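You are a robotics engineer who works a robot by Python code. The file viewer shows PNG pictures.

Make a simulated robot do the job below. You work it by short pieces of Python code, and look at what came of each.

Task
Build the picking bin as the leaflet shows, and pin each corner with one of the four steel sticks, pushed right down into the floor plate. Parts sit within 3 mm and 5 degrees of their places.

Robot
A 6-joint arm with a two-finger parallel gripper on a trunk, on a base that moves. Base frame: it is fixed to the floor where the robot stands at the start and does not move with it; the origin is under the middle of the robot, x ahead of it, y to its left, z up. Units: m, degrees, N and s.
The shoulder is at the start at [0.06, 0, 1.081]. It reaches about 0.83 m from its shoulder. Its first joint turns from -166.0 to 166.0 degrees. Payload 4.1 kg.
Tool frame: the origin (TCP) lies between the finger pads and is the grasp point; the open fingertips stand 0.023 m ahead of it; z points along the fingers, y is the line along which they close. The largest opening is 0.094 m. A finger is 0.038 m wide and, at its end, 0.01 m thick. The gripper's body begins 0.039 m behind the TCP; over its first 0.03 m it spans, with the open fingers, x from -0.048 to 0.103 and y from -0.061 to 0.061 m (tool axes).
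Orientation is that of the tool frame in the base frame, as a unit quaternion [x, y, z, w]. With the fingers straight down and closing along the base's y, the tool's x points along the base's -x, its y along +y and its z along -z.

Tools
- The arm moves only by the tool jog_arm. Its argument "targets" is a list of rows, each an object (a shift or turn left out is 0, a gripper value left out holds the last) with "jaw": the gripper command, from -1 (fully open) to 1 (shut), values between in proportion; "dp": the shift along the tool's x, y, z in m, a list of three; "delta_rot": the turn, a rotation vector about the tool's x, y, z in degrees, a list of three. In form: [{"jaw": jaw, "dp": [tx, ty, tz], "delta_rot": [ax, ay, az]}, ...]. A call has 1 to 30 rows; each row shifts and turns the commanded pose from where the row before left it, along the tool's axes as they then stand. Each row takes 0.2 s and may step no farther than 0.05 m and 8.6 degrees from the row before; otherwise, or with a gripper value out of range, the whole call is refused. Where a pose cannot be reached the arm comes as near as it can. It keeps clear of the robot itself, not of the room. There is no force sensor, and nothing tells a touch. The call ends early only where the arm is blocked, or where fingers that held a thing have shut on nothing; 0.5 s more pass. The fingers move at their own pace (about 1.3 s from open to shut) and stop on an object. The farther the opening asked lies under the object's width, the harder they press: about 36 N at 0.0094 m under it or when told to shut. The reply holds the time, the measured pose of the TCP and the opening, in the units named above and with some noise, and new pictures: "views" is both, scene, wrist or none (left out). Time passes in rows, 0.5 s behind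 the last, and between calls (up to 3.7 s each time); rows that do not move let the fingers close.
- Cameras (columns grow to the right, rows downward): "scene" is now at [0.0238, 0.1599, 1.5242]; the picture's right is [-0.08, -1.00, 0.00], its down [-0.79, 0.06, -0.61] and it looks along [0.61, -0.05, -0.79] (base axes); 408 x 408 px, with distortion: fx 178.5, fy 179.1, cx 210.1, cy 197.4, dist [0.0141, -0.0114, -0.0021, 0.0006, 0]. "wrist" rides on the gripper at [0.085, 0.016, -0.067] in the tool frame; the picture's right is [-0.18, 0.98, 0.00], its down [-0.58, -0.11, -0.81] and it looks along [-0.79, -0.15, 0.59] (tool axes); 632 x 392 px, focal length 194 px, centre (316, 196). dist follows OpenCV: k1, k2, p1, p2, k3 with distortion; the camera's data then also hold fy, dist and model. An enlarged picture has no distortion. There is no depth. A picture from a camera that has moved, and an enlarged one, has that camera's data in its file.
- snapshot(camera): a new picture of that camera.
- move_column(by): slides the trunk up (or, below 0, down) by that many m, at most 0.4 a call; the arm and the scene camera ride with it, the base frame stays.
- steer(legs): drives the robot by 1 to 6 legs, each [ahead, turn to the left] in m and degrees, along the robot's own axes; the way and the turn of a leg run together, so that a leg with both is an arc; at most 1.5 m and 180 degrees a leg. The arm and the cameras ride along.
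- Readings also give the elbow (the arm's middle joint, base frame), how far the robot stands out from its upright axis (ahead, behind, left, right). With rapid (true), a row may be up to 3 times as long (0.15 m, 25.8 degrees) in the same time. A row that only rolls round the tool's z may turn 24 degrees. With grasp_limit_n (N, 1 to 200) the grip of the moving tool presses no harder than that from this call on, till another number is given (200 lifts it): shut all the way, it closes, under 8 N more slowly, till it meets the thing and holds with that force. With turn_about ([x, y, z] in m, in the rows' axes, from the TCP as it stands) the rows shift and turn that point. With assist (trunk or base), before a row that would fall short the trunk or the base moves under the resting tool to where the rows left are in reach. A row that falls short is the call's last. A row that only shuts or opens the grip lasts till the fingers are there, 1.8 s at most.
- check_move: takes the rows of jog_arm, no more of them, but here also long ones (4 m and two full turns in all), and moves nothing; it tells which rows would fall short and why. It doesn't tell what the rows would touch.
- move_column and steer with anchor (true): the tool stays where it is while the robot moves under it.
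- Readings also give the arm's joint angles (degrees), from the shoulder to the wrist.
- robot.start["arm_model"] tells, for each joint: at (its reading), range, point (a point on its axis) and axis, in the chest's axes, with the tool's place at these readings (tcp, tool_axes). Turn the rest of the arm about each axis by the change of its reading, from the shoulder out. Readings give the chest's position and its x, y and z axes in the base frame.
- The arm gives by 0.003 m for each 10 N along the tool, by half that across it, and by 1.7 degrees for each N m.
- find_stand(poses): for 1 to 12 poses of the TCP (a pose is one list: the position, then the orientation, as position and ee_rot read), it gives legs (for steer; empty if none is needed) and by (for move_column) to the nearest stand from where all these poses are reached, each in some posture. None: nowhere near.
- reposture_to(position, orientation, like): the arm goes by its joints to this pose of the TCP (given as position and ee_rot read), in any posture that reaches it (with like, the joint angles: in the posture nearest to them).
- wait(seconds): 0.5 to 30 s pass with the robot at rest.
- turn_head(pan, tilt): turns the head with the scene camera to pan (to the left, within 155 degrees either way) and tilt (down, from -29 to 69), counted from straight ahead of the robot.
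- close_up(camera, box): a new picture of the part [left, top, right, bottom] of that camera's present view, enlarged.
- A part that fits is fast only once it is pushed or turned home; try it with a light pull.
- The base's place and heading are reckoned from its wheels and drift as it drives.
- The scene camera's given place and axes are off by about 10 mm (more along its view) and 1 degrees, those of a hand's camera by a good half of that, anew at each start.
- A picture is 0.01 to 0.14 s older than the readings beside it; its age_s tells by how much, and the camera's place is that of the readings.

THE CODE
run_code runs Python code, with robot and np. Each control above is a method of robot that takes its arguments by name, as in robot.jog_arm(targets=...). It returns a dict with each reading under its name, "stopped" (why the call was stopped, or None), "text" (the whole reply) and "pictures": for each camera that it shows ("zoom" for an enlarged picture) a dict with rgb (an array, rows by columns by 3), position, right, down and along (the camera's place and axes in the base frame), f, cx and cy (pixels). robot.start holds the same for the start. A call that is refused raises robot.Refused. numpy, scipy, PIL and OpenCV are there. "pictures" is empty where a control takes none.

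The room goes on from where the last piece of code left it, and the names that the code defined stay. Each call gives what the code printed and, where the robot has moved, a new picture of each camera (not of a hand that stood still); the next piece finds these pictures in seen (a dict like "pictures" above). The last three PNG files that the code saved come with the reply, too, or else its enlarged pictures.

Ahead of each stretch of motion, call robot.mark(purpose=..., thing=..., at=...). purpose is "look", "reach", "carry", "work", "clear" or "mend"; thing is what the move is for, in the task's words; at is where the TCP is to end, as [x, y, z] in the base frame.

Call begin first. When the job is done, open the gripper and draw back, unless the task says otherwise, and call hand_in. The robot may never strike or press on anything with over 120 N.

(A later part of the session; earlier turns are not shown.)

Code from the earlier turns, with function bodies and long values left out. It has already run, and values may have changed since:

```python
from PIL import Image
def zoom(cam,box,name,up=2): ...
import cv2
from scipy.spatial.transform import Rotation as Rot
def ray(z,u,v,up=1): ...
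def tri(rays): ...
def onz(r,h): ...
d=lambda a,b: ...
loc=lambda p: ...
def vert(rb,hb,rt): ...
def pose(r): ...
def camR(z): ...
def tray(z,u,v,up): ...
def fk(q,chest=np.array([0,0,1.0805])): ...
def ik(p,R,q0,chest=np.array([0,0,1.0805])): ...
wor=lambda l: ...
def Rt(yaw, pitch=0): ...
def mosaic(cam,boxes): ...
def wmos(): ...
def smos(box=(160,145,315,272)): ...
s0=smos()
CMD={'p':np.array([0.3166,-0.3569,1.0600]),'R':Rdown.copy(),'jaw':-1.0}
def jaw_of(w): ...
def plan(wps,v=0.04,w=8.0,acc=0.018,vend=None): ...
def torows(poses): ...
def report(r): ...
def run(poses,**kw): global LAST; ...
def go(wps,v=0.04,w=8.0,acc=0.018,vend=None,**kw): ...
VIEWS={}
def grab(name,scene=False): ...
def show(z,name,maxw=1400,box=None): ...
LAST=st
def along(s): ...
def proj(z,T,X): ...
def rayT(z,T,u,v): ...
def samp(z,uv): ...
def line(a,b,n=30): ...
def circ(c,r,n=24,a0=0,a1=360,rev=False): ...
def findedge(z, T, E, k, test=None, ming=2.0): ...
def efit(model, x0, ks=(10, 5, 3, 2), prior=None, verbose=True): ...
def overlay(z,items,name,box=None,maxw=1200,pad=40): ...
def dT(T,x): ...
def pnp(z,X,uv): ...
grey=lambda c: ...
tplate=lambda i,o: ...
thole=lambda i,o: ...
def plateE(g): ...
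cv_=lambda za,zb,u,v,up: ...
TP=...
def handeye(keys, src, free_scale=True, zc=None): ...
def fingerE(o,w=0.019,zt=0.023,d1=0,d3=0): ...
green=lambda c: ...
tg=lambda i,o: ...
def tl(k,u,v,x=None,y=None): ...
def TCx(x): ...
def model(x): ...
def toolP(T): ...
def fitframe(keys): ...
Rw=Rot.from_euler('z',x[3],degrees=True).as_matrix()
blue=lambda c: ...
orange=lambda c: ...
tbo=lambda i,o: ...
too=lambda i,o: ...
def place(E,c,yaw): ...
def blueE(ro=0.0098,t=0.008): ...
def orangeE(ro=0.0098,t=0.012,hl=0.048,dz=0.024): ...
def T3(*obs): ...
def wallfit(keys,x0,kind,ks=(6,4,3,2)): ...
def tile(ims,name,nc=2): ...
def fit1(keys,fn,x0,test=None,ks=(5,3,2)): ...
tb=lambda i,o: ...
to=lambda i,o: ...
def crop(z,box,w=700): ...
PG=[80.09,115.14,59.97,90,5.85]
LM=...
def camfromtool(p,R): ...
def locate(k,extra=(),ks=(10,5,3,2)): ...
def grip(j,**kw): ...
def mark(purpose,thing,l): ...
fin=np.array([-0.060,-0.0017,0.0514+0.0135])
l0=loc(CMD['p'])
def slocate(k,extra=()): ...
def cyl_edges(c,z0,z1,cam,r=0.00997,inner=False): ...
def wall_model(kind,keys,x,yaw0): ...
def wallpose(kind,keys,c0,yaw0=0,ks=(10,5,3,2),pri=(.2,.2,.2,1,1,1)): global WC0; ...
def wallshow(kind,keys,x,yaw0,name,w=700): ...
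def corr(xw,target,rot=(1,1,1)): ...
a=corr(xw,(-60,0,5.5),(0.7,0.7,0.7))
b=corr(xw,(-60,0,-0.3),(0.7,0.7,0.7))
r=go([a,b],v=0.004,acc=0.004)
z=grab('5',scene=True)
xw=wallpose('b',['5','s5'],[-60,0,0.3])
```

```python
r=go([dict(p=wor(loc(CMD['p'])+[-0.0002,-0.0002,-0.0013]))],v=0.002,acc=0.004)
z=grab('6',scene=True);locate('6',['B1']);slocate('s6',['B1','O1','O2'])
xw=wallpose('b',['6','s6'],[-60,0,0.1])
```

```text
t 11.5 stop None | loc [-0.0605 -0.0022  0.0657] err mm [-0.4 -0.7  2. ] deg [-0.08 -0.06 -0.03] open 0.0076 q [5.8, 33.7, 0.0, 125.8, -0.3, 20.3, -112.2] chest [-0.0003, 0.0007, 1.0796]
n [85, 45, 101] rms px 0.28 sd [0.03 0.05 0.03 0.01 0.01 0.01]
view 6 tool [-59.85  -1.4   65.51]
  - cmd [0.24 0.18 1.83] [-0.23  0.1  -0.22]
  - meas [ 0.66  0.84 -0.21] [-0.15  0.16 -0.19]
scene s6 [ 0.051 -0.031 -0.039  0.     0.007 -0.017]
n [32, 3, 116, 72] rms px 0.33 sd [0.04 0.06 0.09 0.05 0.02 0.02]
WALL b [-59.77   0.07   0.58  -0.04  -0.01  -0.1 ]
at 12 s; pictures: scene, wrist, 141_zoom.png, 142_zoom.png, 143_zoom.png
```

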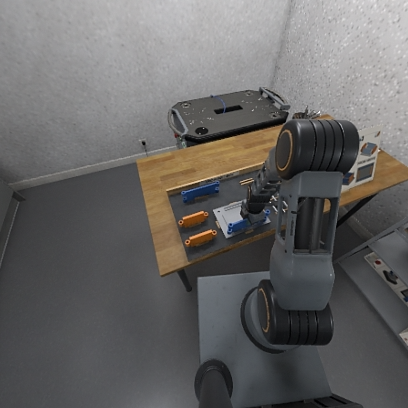

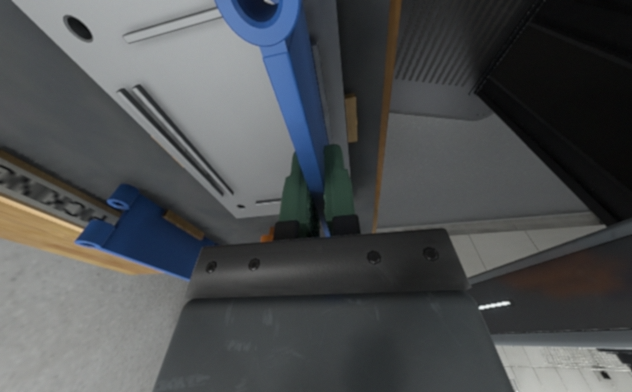

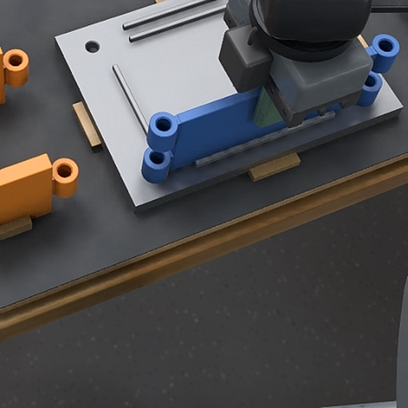

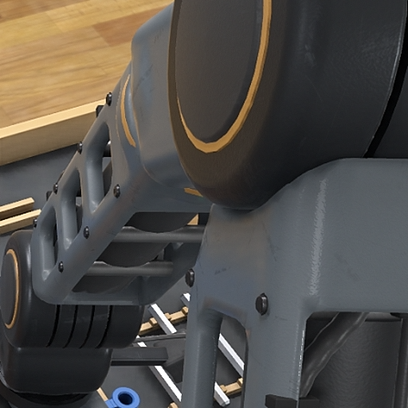

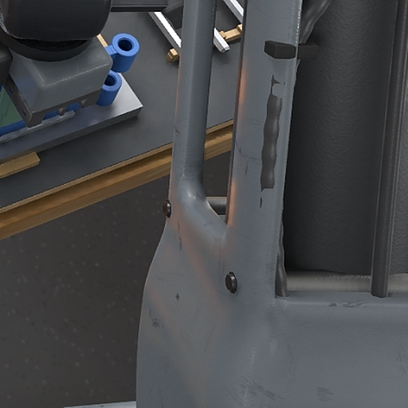

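```python
ZP=0.55
mark('clear','first blue wall',(-0.06,0,0.115))
r=grip(jaw_of(0.03))
mark('reach','second blue wall',(0.190,0.135,0.051))
l0=loc(CMD['p'])
r=go([dict(p=wor([l0[0],l0[1],0.125]),blend=0.022,v=0.025),dict(p=wor((0.1904,0.135,0.11)),R=Rt(90),blend=0.022),dict(p=wor((0.1904,0.135,0.051)),v=0.025)],acc=0.012)
z=grab('7',scene=True);locate('7',['B1','O1','O2']);slocate('s7',['O1','O2'])
xN=wallpose('b',['s7'],[-60,0,ZP],pri=(.2,.2,20,20,1,1),ks=(4,3,2))
show(z,'a.png',1000)
```

```text
t 12.5 stop None | loc [-0.0604 -0.0019  0.064 ] err mm [-0.3 -0.3  0.3] deg [-0.08 -0.06 -0.03] open 0.0296 q [5.8, 34.0, 0.0, 125.7, -0.4, 20.0, -112.1] chest [-0.0001, 0.0007, 1.0795]
t 15.8 stop None | loc [0.1898 0.1367 0.0503] err mm [-0.6  1.7 -0.7] deg [ 0.07 -0.09 -0.09] open 0.0296 q [-16.7, 63.3, 0.0, 66.0, 0.2, 50.6, -90.1] chest [-0.0001, 0.0008, 1.0795]
n [20, 18, 31, 124, 45] rms px 0.42 sd [0.03 0.02 0.03 0.01 0.01 0.01]
view 7 tool [190.17 135.54  50.37]
  - cmd [-0.23  0.54 -0.63] [ 0.   -0.14 -0.11]
  - meas [ 0.39 -1.15  0.05] [-0.07 -0.04 -0.02]
scene s7 [-0.031 -0.034 -0.02  -0.004  0.009 -0.017]
n [72, 53] rms px 0.27 sd [0.06 0.04 0.01 0.01 0.05 0.02]
WALL b [-60.09   0.03   0.55   0.     0.21  -0.27]
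at 16 s; pictures: scene, wrist, a.png
```

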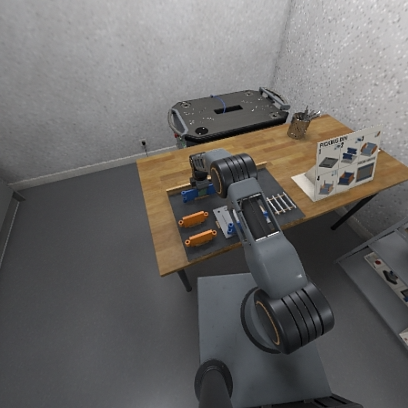

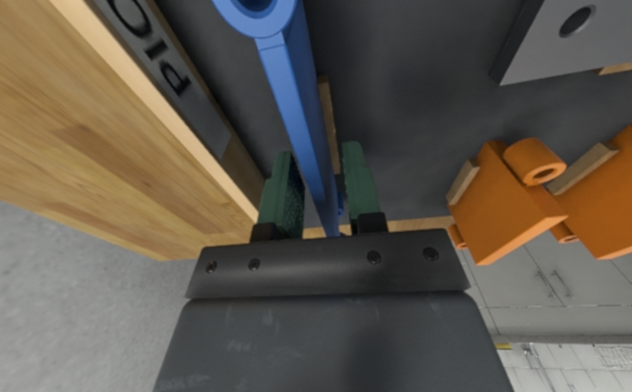

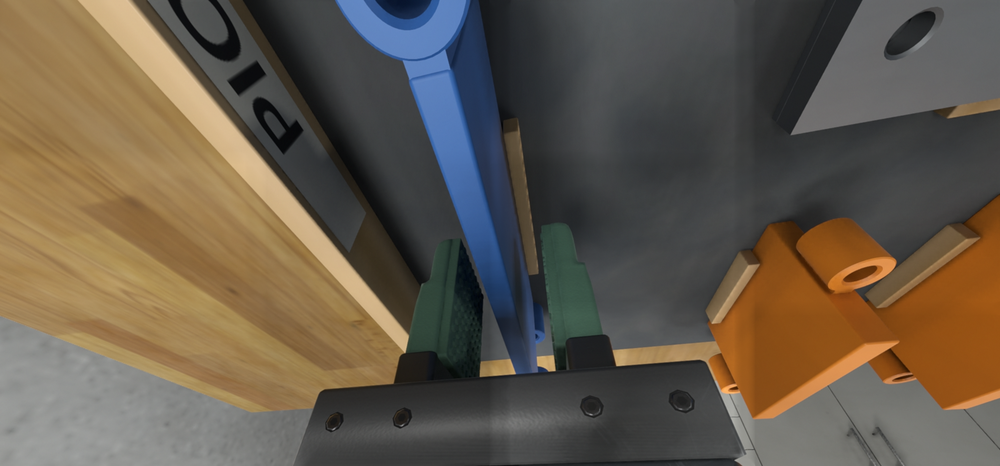

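```python
r=grip(1.0)
assert 0.003<r['opening']<0.01
fin=np.array([0.060,0.0005,0.0504+0.014])
mark('carry','second blue wall',fin)
l0=loc(CMD['p'])
r=go([dict(p=wor(l0+[0,0,0.05]),blend=0.025,v=0.02),dict(p=wor(fin+[0,0,0.036]),blend=0.03),dict(p=wor(fin+[0,0,0.009]),v=0.02)],acc=0.012)
LM['N']=(place(blueE(0.00997,0.0078),(-0.0599,0,0.0735),-0.2),tbo)
z=grab('8',scene=True);locate('8',['O1','O2']);slocate('s8',['O1','O2'])
xw=wallpose('b',['8','s8'],[60,0,9.3]);wallshow('b',['8','s8'],xw,0,'a.png',600)
xN=wallpose('b',['8','s8'],[-60,0,ZP],ks=(4,3,2))
```

```text
t 16.7 stop None | loc [0.1897 0.1368 0.05  ] err mm [-0.7  1.8 -1. ] deg [ 0.07 -0.09 -0.09] open 0.0075 q [-16.7, 63.4, 0.0, 66.0, 0.2, 50.6, -90.1] chest [-0.0001, 0.0008, 1.0795]
t 19.3 stop None | loc [0.0609 0.0004 0.0718] err mm [ 0.9 -0.1 -1.6] deg [ 0.09  0.07 -0.09] open 0.0075 q [0.0, 44.4, 0.0, 100.2, 0.3, 35.3, -106.9] chest [0.0001, 0.0008, 1.0795]
n [33, 0, 0, 0] rms px 0.06 sd [0.11 0.1  0.09 0.02 0.03 0.01]
view 8 tool [60.88  0.58 72.01]
  - cmd [ 0.88  0.08 -1.39] [ 0.13 -0.04 -0.02]
  - meas [0.01 0.13 0.19] [ 0.03 -0.11  0.07]
scene s8 [-0.041 -0.023 -0.018 -0.021  0.003 -0.015]
n [30, 24, 119, 108] rms px 0.25 sd [0.01 0.04 0.04 0.03 0.01 0.01]
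WALL b [60.89  0.23  7.33  0.07  0.3   0.02]
n [86, 35, 141, 51] rms px 0.33 sd [0.04 0.03 0.01 0.01 0.03 0.02]
WALL b [-60.04   0.06   0.85  -0.06   0.11  -0.12]
at 19 s; pictures: scene, wrist, a.png
```

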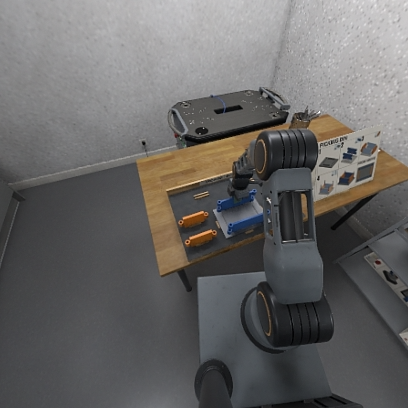

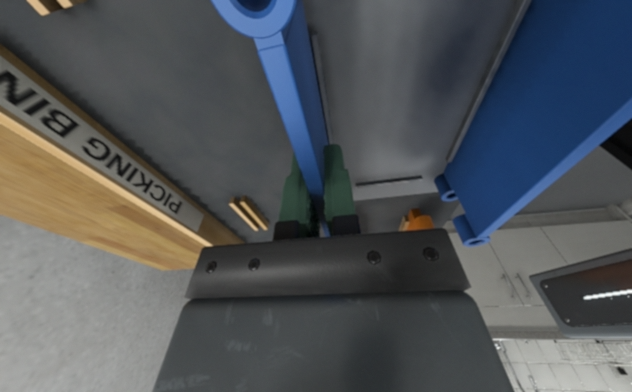

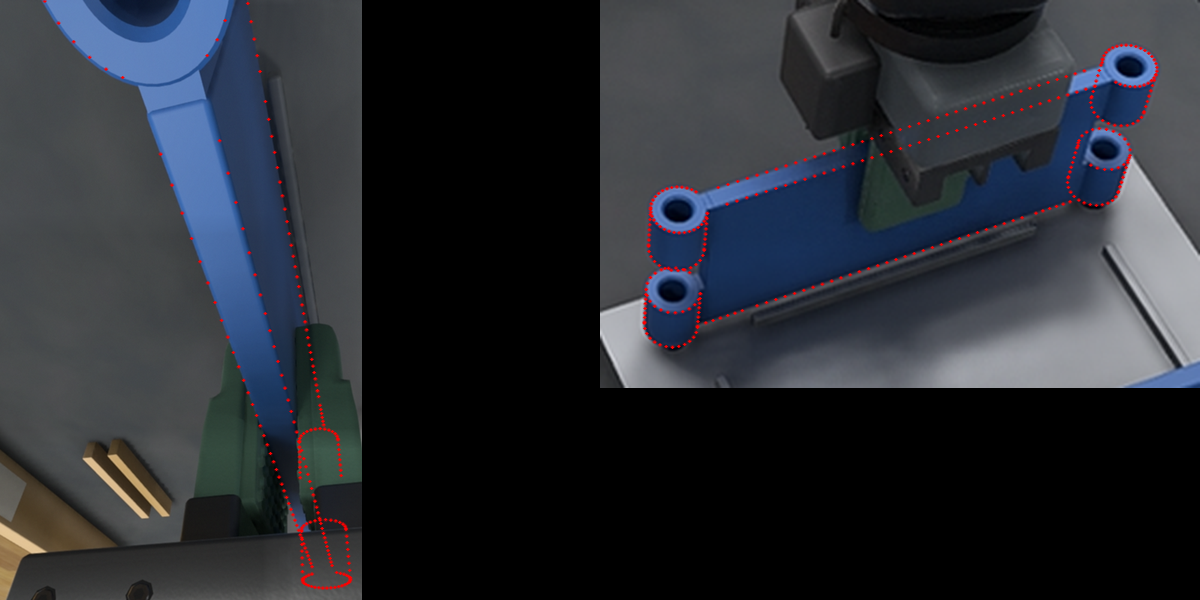

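```python
z=grab('8',scene=True);locate('8',['N']);slocate('s8',['O1','O2'])
xw=wallpose('b',['8','s8'],[60.5,0,7.8])
a=corr(xw,(60,0,5.5),(0.5,0.5,0.5));b=corr(xw,(60,0,-0.2),(0.5,0.5,0.5))
r=go([a,b],v=0.003,acc=0.004)
z=grab('9',scene=True);locate('9',['N']);slocate('s9',['O1','O2'])
xw=wallpose('b',['9','s9'],[60,0,0.5]);wallshow('b',['9','s9'],xw,0,'a.png',500)
```

```text
n [32, 0, 85] rms px 0.38 sd [0.25 0.45 0.17 0.06 0.09 0.05]
view 8 tool [59.61  1.8  71.08]
  - cmd [-0.39  1.3  -2.32] [ 0.18 -0.16 -0.1 ]
  - meas [-1.26  1.35 -0.74] [ 0.09 -0.22 -0.01]
scene s8 [-0.041 -0.022 -0.017 -0.021  0.003 -0.013]
n [9, 24, 120, 108] rms px 0.28 sd [0.02 0.05 0.07 0.04 0.01 0.02]
WALL b [59.43  1.22  9.48  0.19  0.45  0.03]
t 20.2 stop None | loc [0.0606 0.0007 0.0696] err mm [0.3 1.3 5.9] deg [ 0.21 -0.12  0.02] open 0.0075 q [0.1, 44.9, 0.0, 100.0, 0.4, 34.9, -107.1] chest [-0.0015, 0.0007, 1.0806]
n [33, 0, 85] rms px 0.37 sd [0.26 0.43 0.15 0.06 0.09 0.04]
view 9 tool [60.34  0.71 69.54]
  - cmd [0.03 1.32 5.82] [ 0.19 -0.22 -0.01]
  - meas [-0.3  -0.02 -0.07] [-0.02 -0.1  -0.02]
scene s9 [ 0.035 -0.056  0.004  0.047  0.001 -0.009]
n [17, 4, 119, 78] rms px 0.29 sd [0.04 0.05 0.07 0.04 0.02 0.03]
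WALL b [60.61 -0.23  7.62  0.15 -0.33  0.  ]
at 20 s; pictures: scene, wrist, a.png
```

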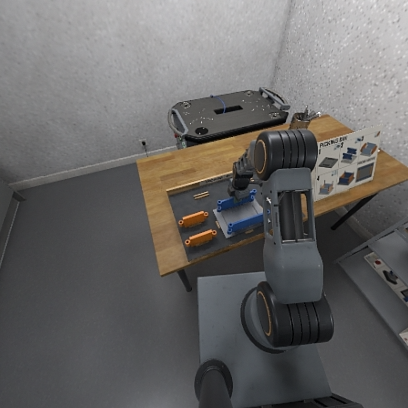

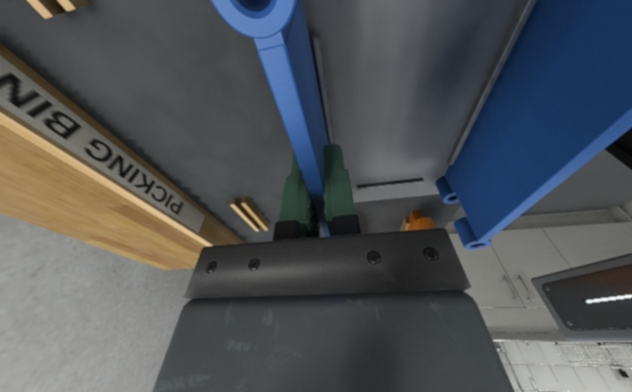

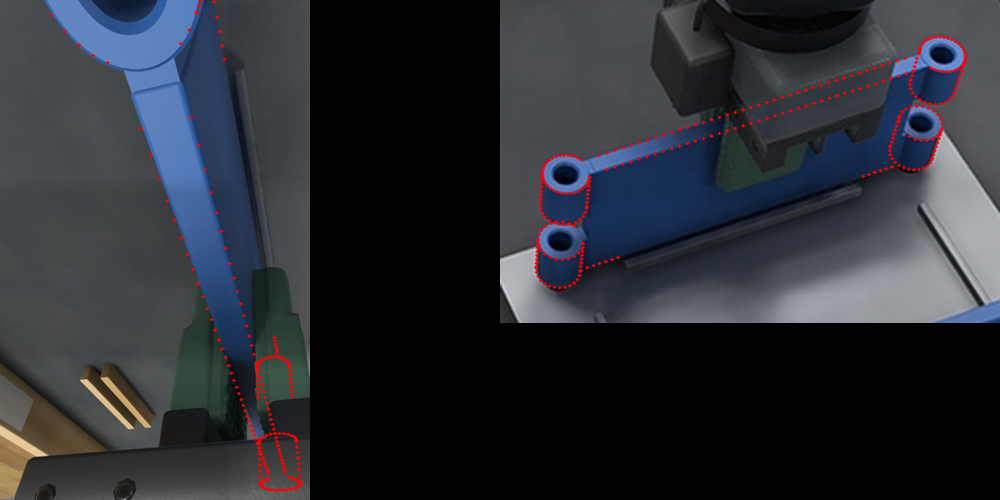

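```python
for k,zz in (('s8',7.9),('s9',5.65)):
    xw=wallpose('b',[k],[61,0,zz],ks=(6,4,3,2),pri=(.2,.2,50,3,1,1))
xN=wallpose('b',['s9'],[-60,0,ZP],pri=(.2,.2,50,20,1,1),ks=(4,3,2))
overlay(VIEWS['9'],[(TP['9'],E) for E,_ in plateE(PG)+[LM['N']]],'a.png',box=(700,0,2370,1106),maxw=1300);
```

```text
n [119, 108] rms px 0.23 sd [0.03 0.03 0.   0.03 0.03 0.02]
WALL b [60.58  0.48  7.9   0.05  0.2  -0.03]
n [119, 110] rms px 0.23 sd [0.03 0.03 0.   0.03 0.03 0.02]
WALL b [61.74 -1.18  5.65 -0.02 -0.11 -0.1 ]
n [141, 52] rms px 0.21 sd [0.05 0.03 0.   0.01 0.04 0.01]
WALL b [-60.1    0.14   0.55   0.     0.29  -0.14]
at 20 s; pictures: a.png
```

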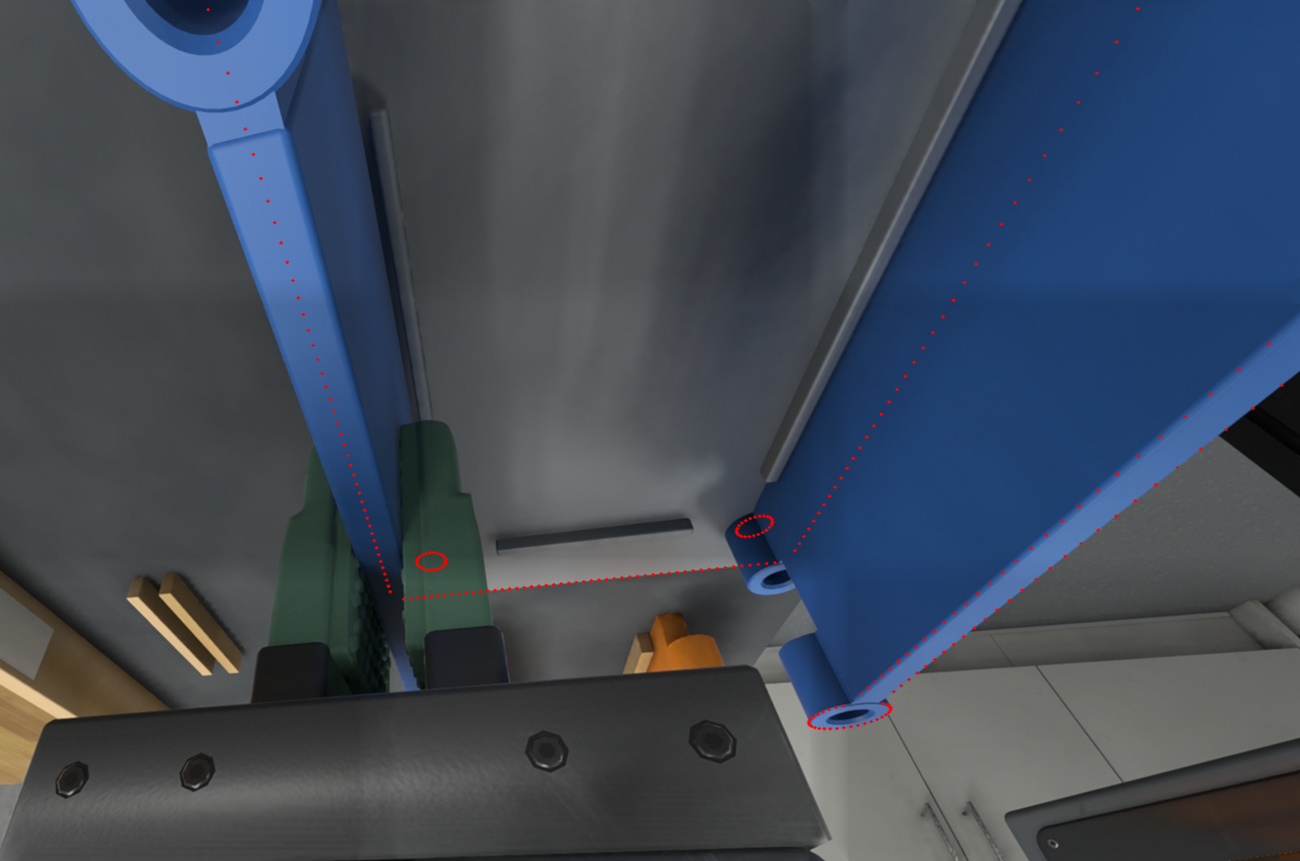

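```python
mark('mend','second blue wall',(0.059,0.0003,0.072))
l0=loc(CMD['p']);print(l0)
r=go([dict(p=wor([l0[0],l0[1],0.0712]),blend=0.001),dict(p=wor((0.0589,0.0003,0.0718)))],v=0.004,acc=0.004)
def sgrab(k,lm=('O1','O2')):
    s=smos();s.update(cmd=(CMD['p'].copy(),CMD['R'].copy()),meas=pose(LAST),opening=LAST['opening']);VIEWS[k]=s;slocate(k,lm);return s
sgrab('s10')
zz=loc(pose(r)[0])[2]*1000-63.9
xw=wallpose('b',['s10'],[60,0,zz],ks=(6,4,3,2),pri=(.2,.2,50,3,1,1));wallshow('b',['s10'],xw,0,'a.png',500)
```

```text
[ 0.0603 -0.0006  0.0637]
t 21.1 stop None | loc [0.0597 0.0008 0.0709] err mm [ 0.8  0.5 -0.9] deg [0.16 0.13 0.02] open 0.0075 q [0.1, 44.2, 0.0, 100.6, 0.3, 35.1, -107.0] chest [-0.0001, -0.0002, 1.0816]
scene s10 [-0.024 -0.028 -0.007 -0.005  0.005 -0.012]
n [119, 108] rms px 0.29 sd [0.04 0.04 0.01 0.04 0.05 0.03]
WALL b [59.74 -0.53  7.02 -0.08 -0.04 -0.14]
at 21 s; pictures: scene, wrist, a.png
```

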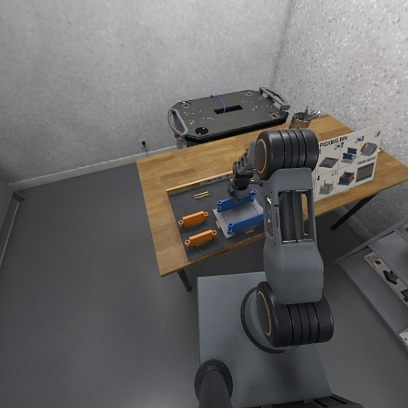

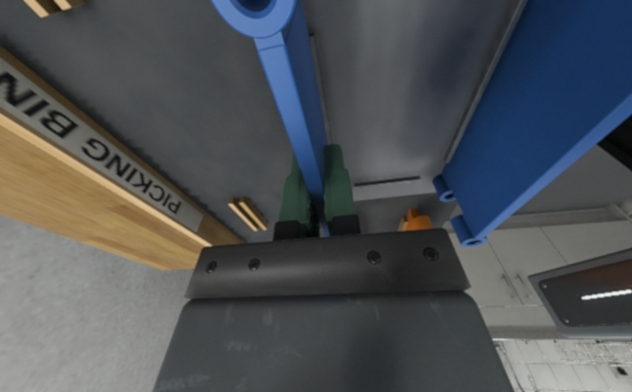

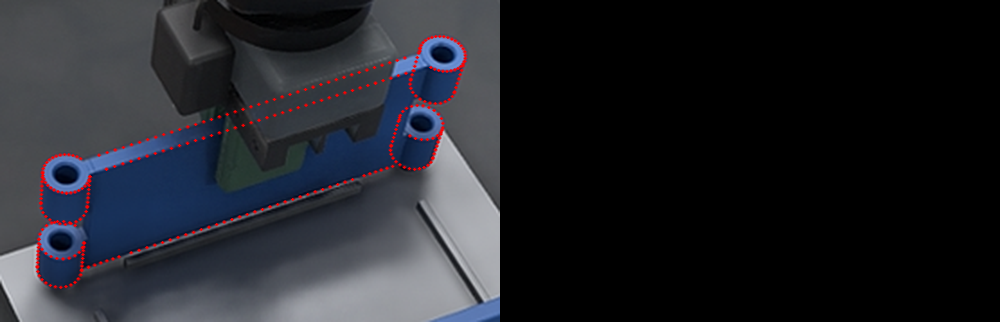

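```python
z=grab('10')
for k in ('s8','s9','s10'): print(VIEWS[k]['position'],VIEWS[k]['along'],TP[k][1])
def shift(za,zb,box):
    a=cv2.cvtColor(za['rgb'],cv2.COLOR_RGB2GRAY).astype(np.float32)[box[1]:box[3],box[0]:box[2]];b=cv2.cvtColor(zb['rgb'],cv2.COLOR_RGB2GRAY).astype(np.float32)[box[1]:box[3],box[0]:box[2]]
    cc,M=cv2.findTransformECC(a,b,np.eye(2,3,dtype=np.float32),cv2.MOTION_TRANSLATION);return round(cc,3),M[:,2].round(2)
print(shift(VIEWS['8'],VIEWS['10'],(880,0,1060,200)),shift(VIEWS['7'],VIEWS['8'],(880,0,1060,200)))
print(shift(VIEWS['s8'],VIEWS['s10'],(100,380,310,620)),shift(VIEWS['s0'],VIEWS['s10'],(100,380,310,620)))
xN=wallpose('b',['s10'],[-60,0,ZP],pri=(.2,.2,50,20,1,1),ks=(4,3,2))
locate('10',['N']);
Image.new('RGB',(8,8)).save('a.png')
```

```text
[0.0241 0.16   1.5242] [ 0.6089 -0.0469 -0.7918] [-0.3656  0.3029  0.7366]
[0.0225 0.16   1.5244] [ 0.6098 -0.0469 -0.7912] [-0.367   0.3033  0.7368]
[0.0238 0.16   1.524 ] [ 0.6091 -0.0469 -0.7917] [-0.3659  0.303   0.7364]
(1.0, array([ 0.04, -0.  ], dtype=float32)) (0.998, array([-2.76, -0.24], dtype=float32))
(0.999, array([-0.09, -0.18], dtype=float32)) (0.996, array([ 0.06, -0.08], dtype=float32))
n [138, 52] rms px 0.19 sd [0.04 0.02 0.   0.01 0.03 0.01]
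WALL b [-60.03   0.11   0.55   0.     0.24  -0.14]
n [32, 0, 66] rms px 0.49 sd [0.33 0.6  0.19 0.09 0.12 0.06]
view 10 tool [59.65  0.99 71.18]
  - cmd [ 0.75  0.69 -0.62] [0.32 0.37 0.32]
  - meas [-0.07  0.2   0.26] [0.16 0.24 0.3 ]
at 21 s; pictures: a.png
```

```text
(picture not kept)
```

```python
mark('carry','second blue wall',(0.0591,0.0007,0.0644))
l0=loc(CMD['p'])
r=go([dict(p=wor(l0+[0.0002,0.0004,-0.0015])),dict(p=wor(l0+[0.0002,0.0004,-0.0074]))],v=0.003,acc=0.004)
sgrab('s11')
zz=loc(pose(r)[0])[2]*1000-63.9;print(zz)
xw=wallpose('b',['s11'],[60,0,ZP if zz<1.2 else zz],ks=(6,4,3,2),pri=(.2,.2,50,3,1,1));wallshow('b',['s11'],xw,0,'a.png',500)
```

```text
t 21.9 stop None | loc [0.0596 0.0008 0.0696] err mm [0.5 0.1 5.2] deg [0.25 0.2  0.02] open 0.0075 q [0.1, 44.7, 0.0, 100.3, 0.2, 35.1, -106.9] chest [0.0, 0.0004, 1.0811]
scene s11 [ 0.023 -0.051 -0.008  0.03   0.001 -0.009]
5.717211904677505
n [119, 106] rms px 0.27 sd [0.04 0.04 0.01 0.03 0.05 0.03]
WALL b [59.2  -0.18  5.72 -0.01  0.3  -0.09]
at 22 s; pictures: scene, wrist, a.png
```

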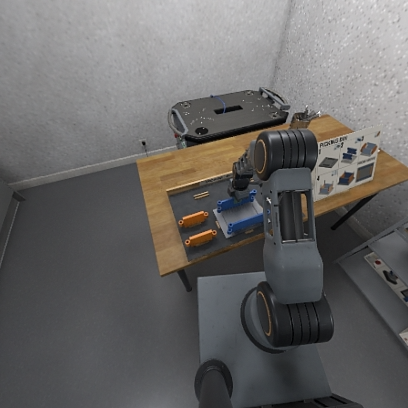

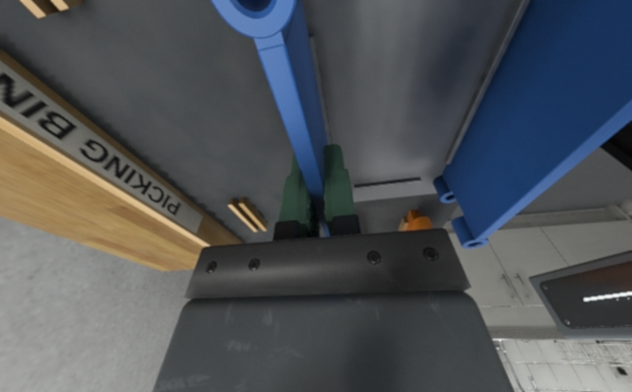

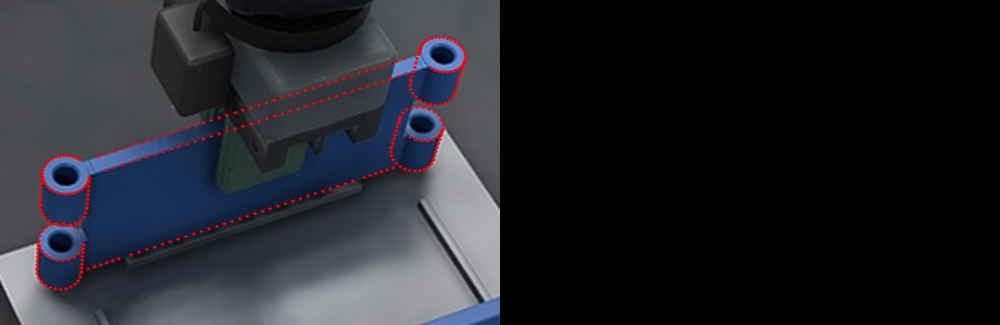

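```python
mark('mend','second blue wall',(0.060,0.0007,0.0644))
l0=loc(CMD['p'])
r=go([dict(p=wor(l0+[0.0003,0,0.0039])),dict(p=wor(l0+[0.0012,0.0001,0.0039]),v=0.0005)],v=0.003,acc=0.004)
sgrab('s12')
zz=loc(pose(r)[0])[2]*1000-63.9;print(zz)
xw=wallpose('b',['s12'],[60,0,ZP if zz<1.2 else zz],ks=(6,4,3,2),pri=(.2,.2,50,3,1,1));wallshow('b',['s12'],xw,0,'a.png',400)
```

```text
t 22.9 stop None | loc [0.0597 0.0009 0.0682] err mm [-0.6  0.1 -0.1] deg [ 0.05 -0.1   0.18] open 0.0075 q [0.0, 44.8, 0.0, 100.4, 0.1, 34.6, -106.8] chest [-0.0002, -0.0004, 1.0808]
scene s12 [-0.025 -0.032 -0.011 -0.011  0.008 -0.006]
4.317211904677428
n [119, 79] rms px 0.23 sd [0.04 0.03 0.   0.03 0.04 0.02]
WALL b [60.53 -0.68  4.32 -0.11 -0.   -0.03]
at 23 s; pictures: scene, wrist, a.png
```

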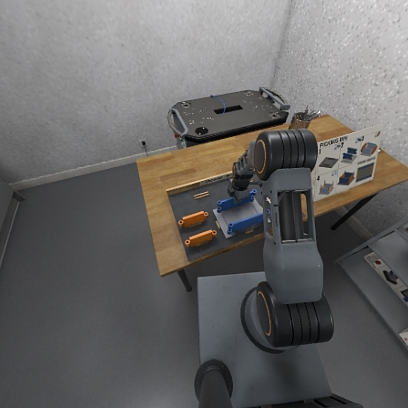

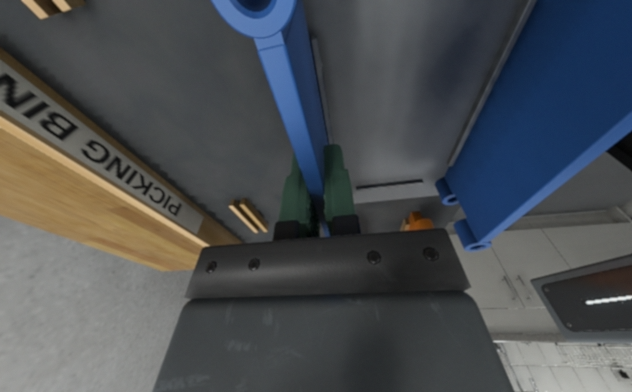

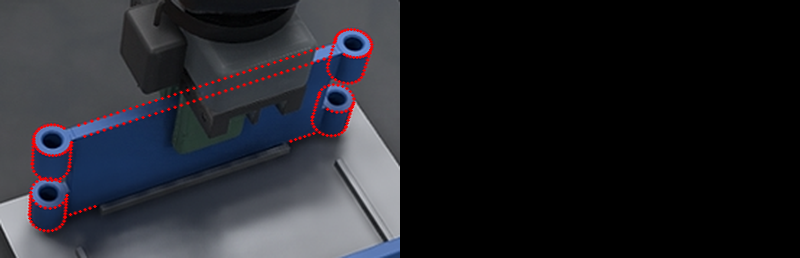

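```python
mark('carry','second blue wall',(0.060,0.0012,0.0644))
l0=loc(CMD['p'])
r=go([dict(p=wor(l0+[-0.0003,0.0005,-0.002])),dict(p=wor(l0+[-0.0003,0.0005,-0.0046]))],v=0.002,acc=0.004)
sgrab('s13')
zz=loc(pose(r)[0])[2]*1000-63.9;print(zz)
xw=wallpose('b',['s13'],[60,0,ZP if zz<1.4 else zz],ks=(6,4,3,2),pri=(.2,.2,50,20,1,1));wallshow('b',['s13'],xw,0,'a.png',400)
```

```text
t 23.7 stop None | loc [0.0591 0.0009 0.0642] err mm [-0.9 -0.4  0.5] deg [ 0.05 -0.1   0.18] open 0.0075 q [0.0, 45.3, 0.0, 100.3, 0.1, 34.1, -106.8] chest [-0.0002, -0.0004, 1.0809]
scene s13 [-0.019 -0.036 -0.023 -0.01   0.005 -0.009]
0.31721190467742844
n [119, 81] rms px 0.28 sd [0.05 0.03 0.01 0.01 0.05 0.02]
WALL b [60.46 -0.43  0.55 -0.01  0.01  0.05]
at 24 s; pictures: scene, wrist, a.png
```

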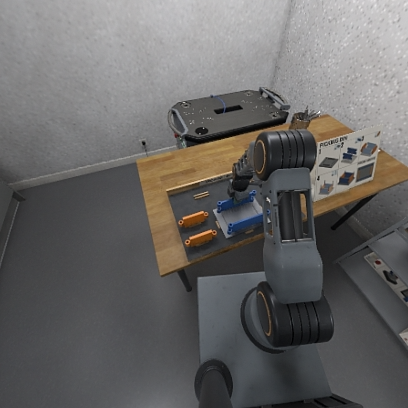

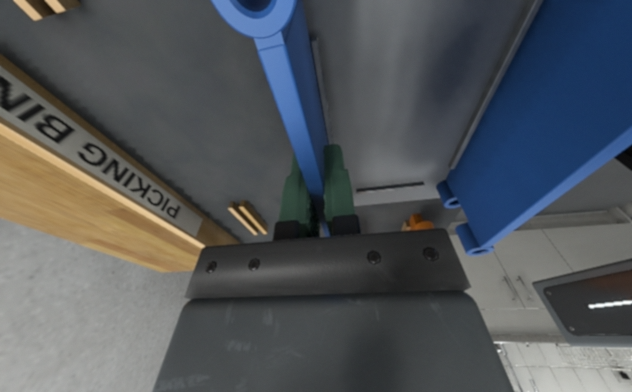

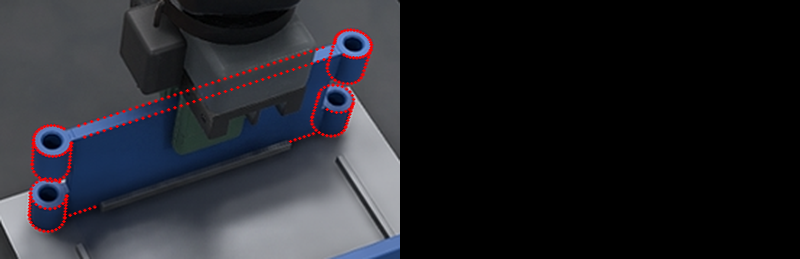

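```python
l0=loc(CMD['p'])
r=run([(wor(l0+[-0.0003,0.0004,0.0003]),CMD['R'],1.0)])
mark('clear','second blue wall',(0.06,0,0.12))
r=grip(jaw_of(0.034))
mark('reach','first orange wall',(0.050,0.220,0.051))
l0=loc(CMD['p'])
r=go([dict(p=wor([l0[0],l0[1],0.128]),blend=0.022,v=0.025),dict(p=wor((0.0502,0.22,0.115)),R=Rt(90),blend=0.03),dict(p=wor((0.0502,0.22,0.051)),v=0.025)],acc=0.012)
z=grab('14',scene=True);locate('14',['O1','O2']);slocate('s14',['O1','O2'])
xF=wallpose('b',['s14'],[60,0,ZP],pri=(.2,.2,20,20,1,1),ks=(4,3,2))
show(z,'a.png',900)
```

```text
t 24.2 stop None | loc [0.061  0.0021 0.0634] err mm [ 1.3  0.4 -0.6] deg [ 0.14 -0.03  0.18] open 0.0075 q [-0.1, 45.4, 0.0, 100.2, 0.2, 34.2, -106.8] chest [-0.0003, -0.0004, 1.0809]
t 25.2 stop None | loc [0.0612 0.0021 0.0633] err mm [ 1.5  0.4 -0.7] deg [ 0.14 -0.03  0.18] open 0.0336 q [-0.1, 45.4, 0.0, 100.2, 0.2, 34.2, -106.8] chest [-0.0003, -0.0003, 1.0809]
t 28.2 stop None | loc [0.0506 0.2196 0.0516] err mm [ 0.4 -0.4  0.6] deg [ 0.04 -0.25  0.16] open 0.0336 q [-27.6, 44.8, 0.0, 104.8, 0.0, 30.2, -79.1] chest [-0.0002, -0.0003, 1.0809]
n [0, 0, 66, 101] rms px 0.39 sd [0.04 0.02 0.03 0.01 0.02 0.01]
view 14 tool [ 51.46 219.83  51.82]
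  - cmd [ 1.26 -0.17  0.82] [-0.02 -0.29 -0.05]
  - meas [0.84 0.23 0.2 ] [-0.06 -0.04 -0.21]
scene s14 [-0.021 -0.041 -0.03  -0.01   0.01  -0.011]
n [27, 35] rms px 0.32 sd [0.49 0.06 0.02 0.02 0.14 0.31]
WALL b [60.14  0.88  0.55  0.    0.41 -0.01]
at 28 s; pictures: scene, wrist, a.png
```

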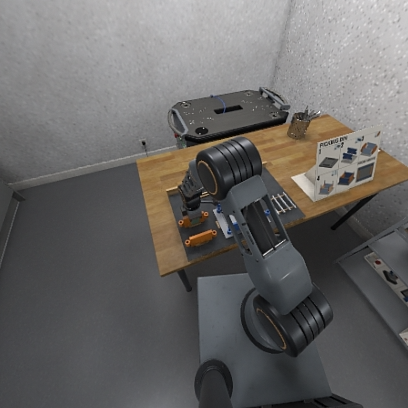

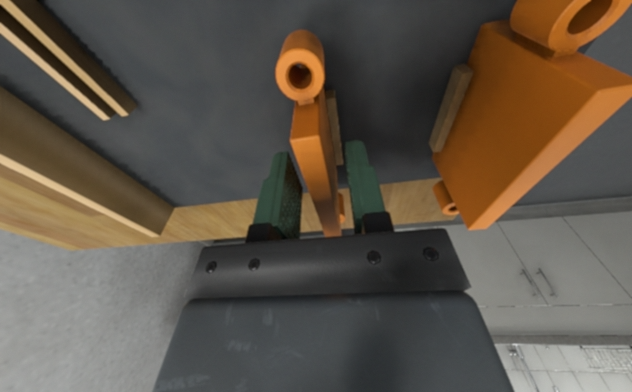

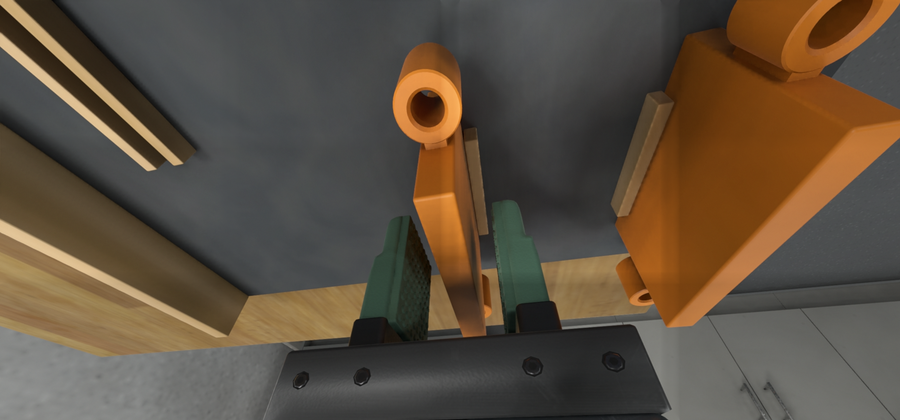

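```python
r=grip(1.0)
assert 0.007<r['opening']<0.014
mark('carry','first orange wall',(0,-0.090,0.0663))
l0=loc(CMD['p'])
wp=[dict(p=wor(l0+[0,0,0.02]),v=0.02),dict(p=wor([l0[0],l0[1],0.168]),blend=0.035,v=0.035),dict(p=wor((0,-0.118,0.168)),R=Rt(0),blend=0.024),dict(p=wor((0,-0.117,0.0678)),v=0.025)]
path=plan(wp,acc=0.012);print(len(path),robot.check_move(targets=torows(path))['text'])
r=run(path)
z=grab('15',scene=True);locate('15',[]);slocate('s15',['O2'])
show(z,'a.png',1200);show(VIEWS['s15'],'b.png',928)
```

```text
t 29.2 stop None | loc [0.0501 0.2203 0.0522] err mm [-0.1  0.3  1.2] deg [ 0.04 -0.25  0.16] open 0.0116 q [-27.7, 44.7, 0.0, 105.0, 0.0, 30.1, -79.1] chest [-0.0003, -0.0003, 1.0809]
21 every row is in reach
t 33.8 stop None | loc [-0.0004 -0.116   0.0682] err mm [-0.4  1.   0.4] deg [0.24 0.08 0.01] open 0.0115 q [16.2, 44.4, 0.0, 101.2, 0.3, 34.6, -33.1] chest [-0.0003, -0.0004, 1.0809]
n [15, 0] rms px 0.08 sd [0.15 0.07 0.1  0.03 0.03 0.03]
view 15 tool [  -0.48 -116.61   68.34]
  - cmd [-0.48  0.39  0.54] [ 0.2   0.13 -0.05]
  - meas [-0.08 -0.65  0.12] [-0.04  0.05 -0.06]
scene s15 [-0.015 -0.012 -0.002 -0.004 -0.002 -0.015]
at 34 s; pictures: scene, wrist, a.png, b.png
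```

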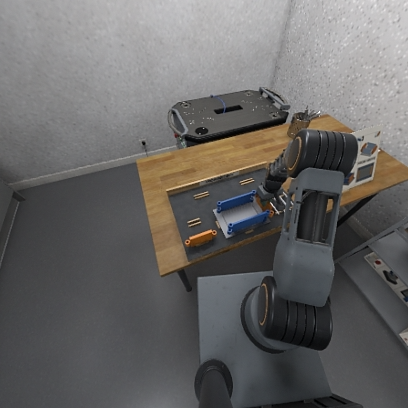

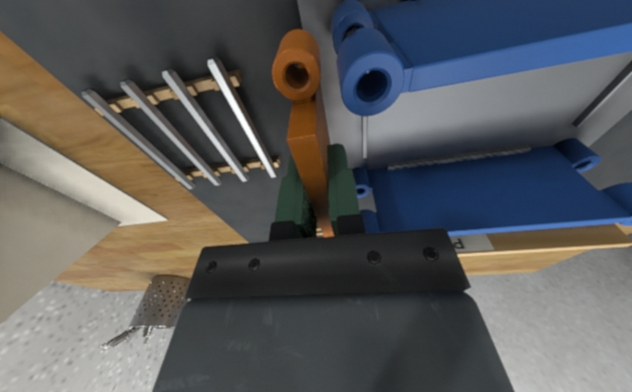

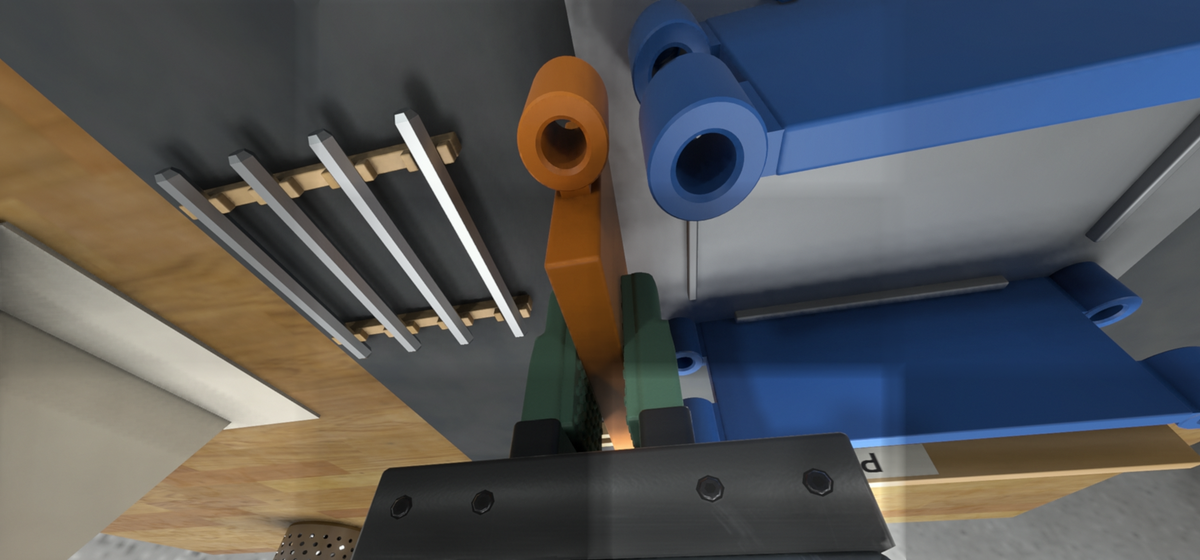

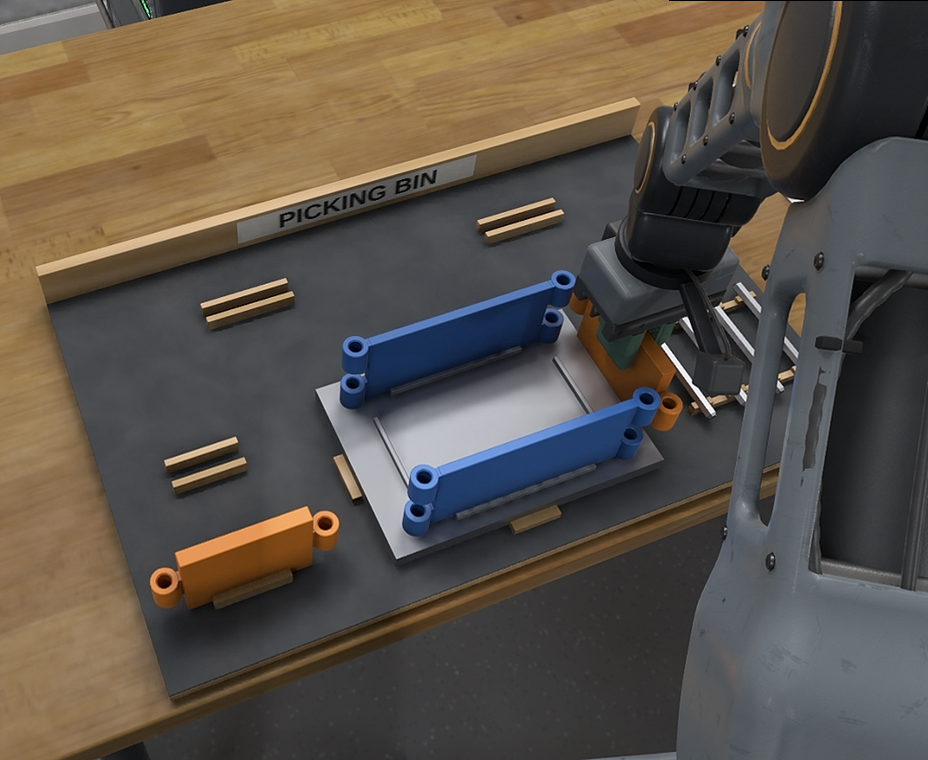

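```python
too=lambda i,o:orange(i) and i[0]>90 and (not orange(o) or i[0]>o[0])
tbo=lambda i,o:blue(i) and i[2]>80 and (not blue(o) or i[2]>o[2])
WP={}
WP['N']=('b',wallpose('b',['s15'],[-60,0,ZP],pri=(.2,.2,50,50,1,1),ks=(4,3,2)),0)
WP['F']=('b',wallpose('b',['s15'],[60,0,ZP],pri=(.2,.2,50,50,1,1),ks=(4,3,2)),0)
def wallEs(names,k):
    global WC0
    Es=[]
    for n in names:
        kind,x,yaw=WP[n];WC0=x[:3]/1000;Es+=[(E,te) for _,_,E,te in wall_model(kind,[k],x,yaw)]
    return Es
def locate(k,extra=(),walls=(),ks=(10,5,3,2),pri=(1,1,1,4,4,4)):
    z=VIEWS[k];T0=camfromtool(*z['meas']);TP[k]=T0
    Es=plateE(PG)+[LM[e] for e in extra]+wallEs(walls,k)
    x=efit(lambda x:[(z,dT(T0,x),E,te) for E,te in Es],np.zeros(6),ks=ks,prior=lambda x:x*np.array(pri))
    TP[k]=dT(T0,x);p,R=toolP(TP[k]);z['Es']=Es
    print('view',k,'tool',(p*1000).round(2),*[f" | -{s} {((p-loc(z[s][0]))*1000).round(2)} {Rot.from_matrix(R@(Rw.T@z[s][1]).T).as_rotvec(degrees=True).round(2)}" for s in('cmd','meas')])
    return p,R
locate('15',[],['N','F'])
xw=wallpose('o',['15','s15'],[0,-116.5,2.7],yaw0=90)
Es=VIEWS['15']['Es']+[(E,0) for _,_,E,_ in wall_model('o',['15'],xw,90)]
overlay(VIEWS['15'],[(TP['15'],E) for E,_ in Es],'a.png',box=(900,0,2370,950),maxw=1300);
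```

```text
n [167, 74] rms px 0.23 sd [0.04 0.02 0.   0.   0.03 0.01]
WALL b [-60.07   0.11   0.55   0.     0.23  -0.26]
n [176, 57] rms px 0.26 sd [0.07 0.03 0.01 0.01 0.06 0.02]
WALL b [60.27  0.84  0.55  0.    0.26 -0.02]
n [14, 0, 21, 18, 59, 34] rms px 0.45 sd [0.02 0.03 0.05 0.02 0.01 0.01]
view 15 tool [  -0.02 -116.73   68.04]  | -cmd [-0.02  0.27  0.24] [ 0.22 -0.27 -0.14]  | -meas [ 0.38 -0.77 -0.17] [-0.03 -0.35 -0.14]
n [51, 23, 44, 57] rms px 0.31 sd [0.02 0.04 0.06 0.02 0.03 0.03]
WALL o [   0.19 -116.27    2.97    0.21   -0.45    0.09]
at 34 s; pictures: a.png
```

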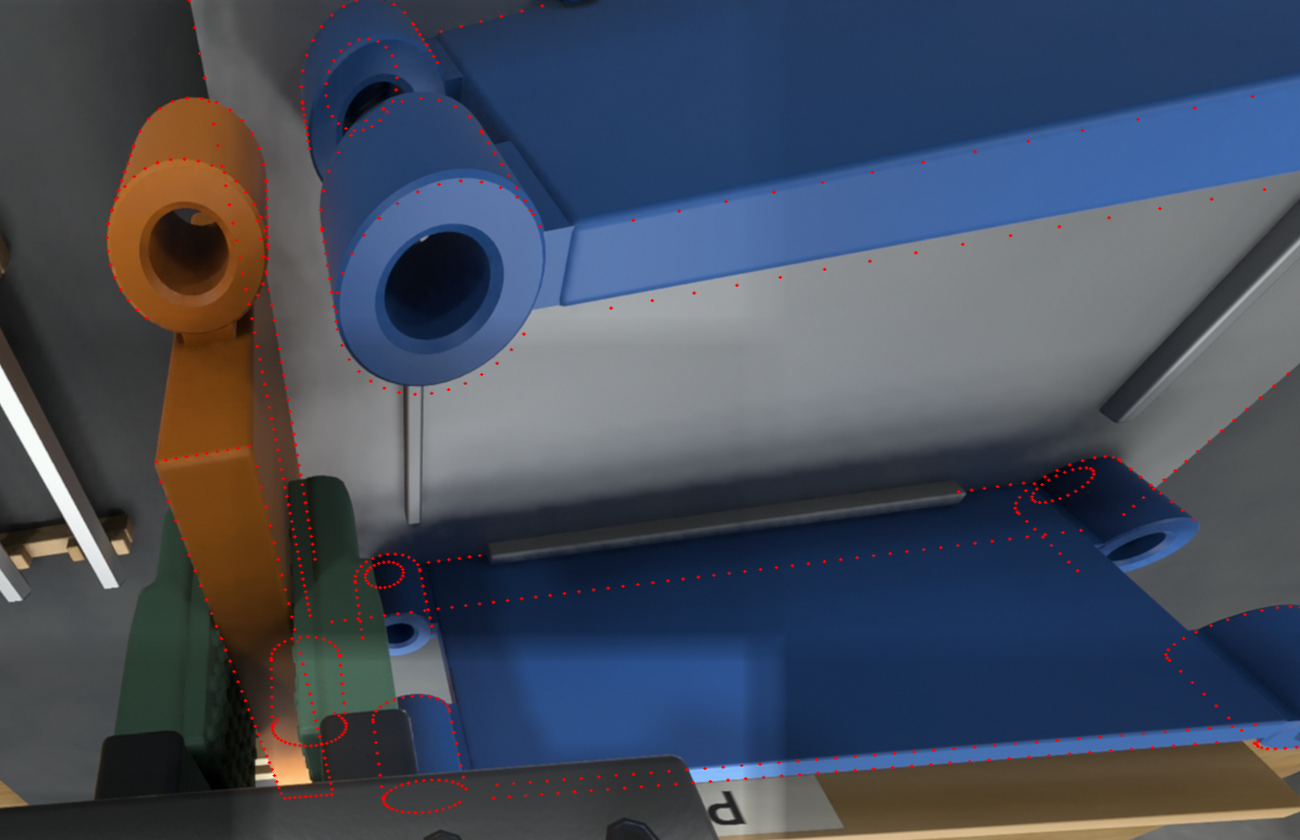

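```python
l0=loc(CMD['p'])
Rn=Rw@Rot.from_euler('x',-0.15,degrees=True).as_matrix()@Rw.T@CMD['R']
r=go([dict(p=wor(l0+[0,0.003,-0.002]),R=Rn,blend=0.001,v=0.003),dict(p=wor(l0+[0,0.0263,-0.002]))],v=0.005,acc=0.003)
z=grab('16',scene=True);slocate('s16',['O2'])
for n,c in(('N',-60),('F',60)): WP[n]=('b',wallpose('b',['s16'],[c,0,ZP],pri=(.2,.2,50,50,50,1),ks=(4,3,2)),0)
locate('16',[],['N','F'],ks=(14,8,5,3))
xw=wallpose('o',['16','s16'],[0,-90,1],yaw0=90)
Es=VIEWS['16']['Es']+[(E,0) for _,_,E,_ in wall_model('o',['16'],xw,90)]
tile([overlay(VIEWS['16'],[(TP['16'],E) for E,_ in Es],None,box=(800,0,1800,900),maxw=800),crop(VIEWS['s16'],(480,200,740,480),700)],'a.png')
```

```text
t 35.5 stop None | loc [-0.0001 -0.0903  0.0669] err mm [-0.1  0.4  1.1] deg [-0.21 -0.06  0.01] open 0.0115 q [13.2, 43.0, 0.0, 104.8, -0.6, 32.1, -29.4] chest [-0.0003, -0.0004, 1.0809]
scene s16 [-0.023 -0.007  0.001 -0.008 -0.    -0.014]
n [152, 75] rms px 0.23 sd [0.02 0.03 0.   0.   0.   0.01]
WALL b [-59.83   0.07   0.55   0.     0.    -0.26]
n [129, 42] rms px 0.25 sd [0.03 0.04 0.   0.   0.   0.03]
WALL b [60.53  0.8   0.55  0.    0.    0.01]
n [30, 0, 67, 31, 73, 28] rms px 0.49 sd [0.02 0.03 0.03 0.01 0.01 0.01]
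view 16 tool [  0.43 -90.5   66.18]  | -cmd [0.43 0.2  0.38] [-0.19  0.13 -0.18]  | -meas [ 0.55 -0.23 -0.74] [ 0.02  0.19 -0.19]
n [28, 17, 24, 43] rms px 0.31 sd [0.02 0.06 0.12 0.03 0.05 0.04]
WALL o [  0.14 -90.8    0.9   -0.34   0.04  -0.15]
at 36 s; pictures: scene, wrist, a.png
```

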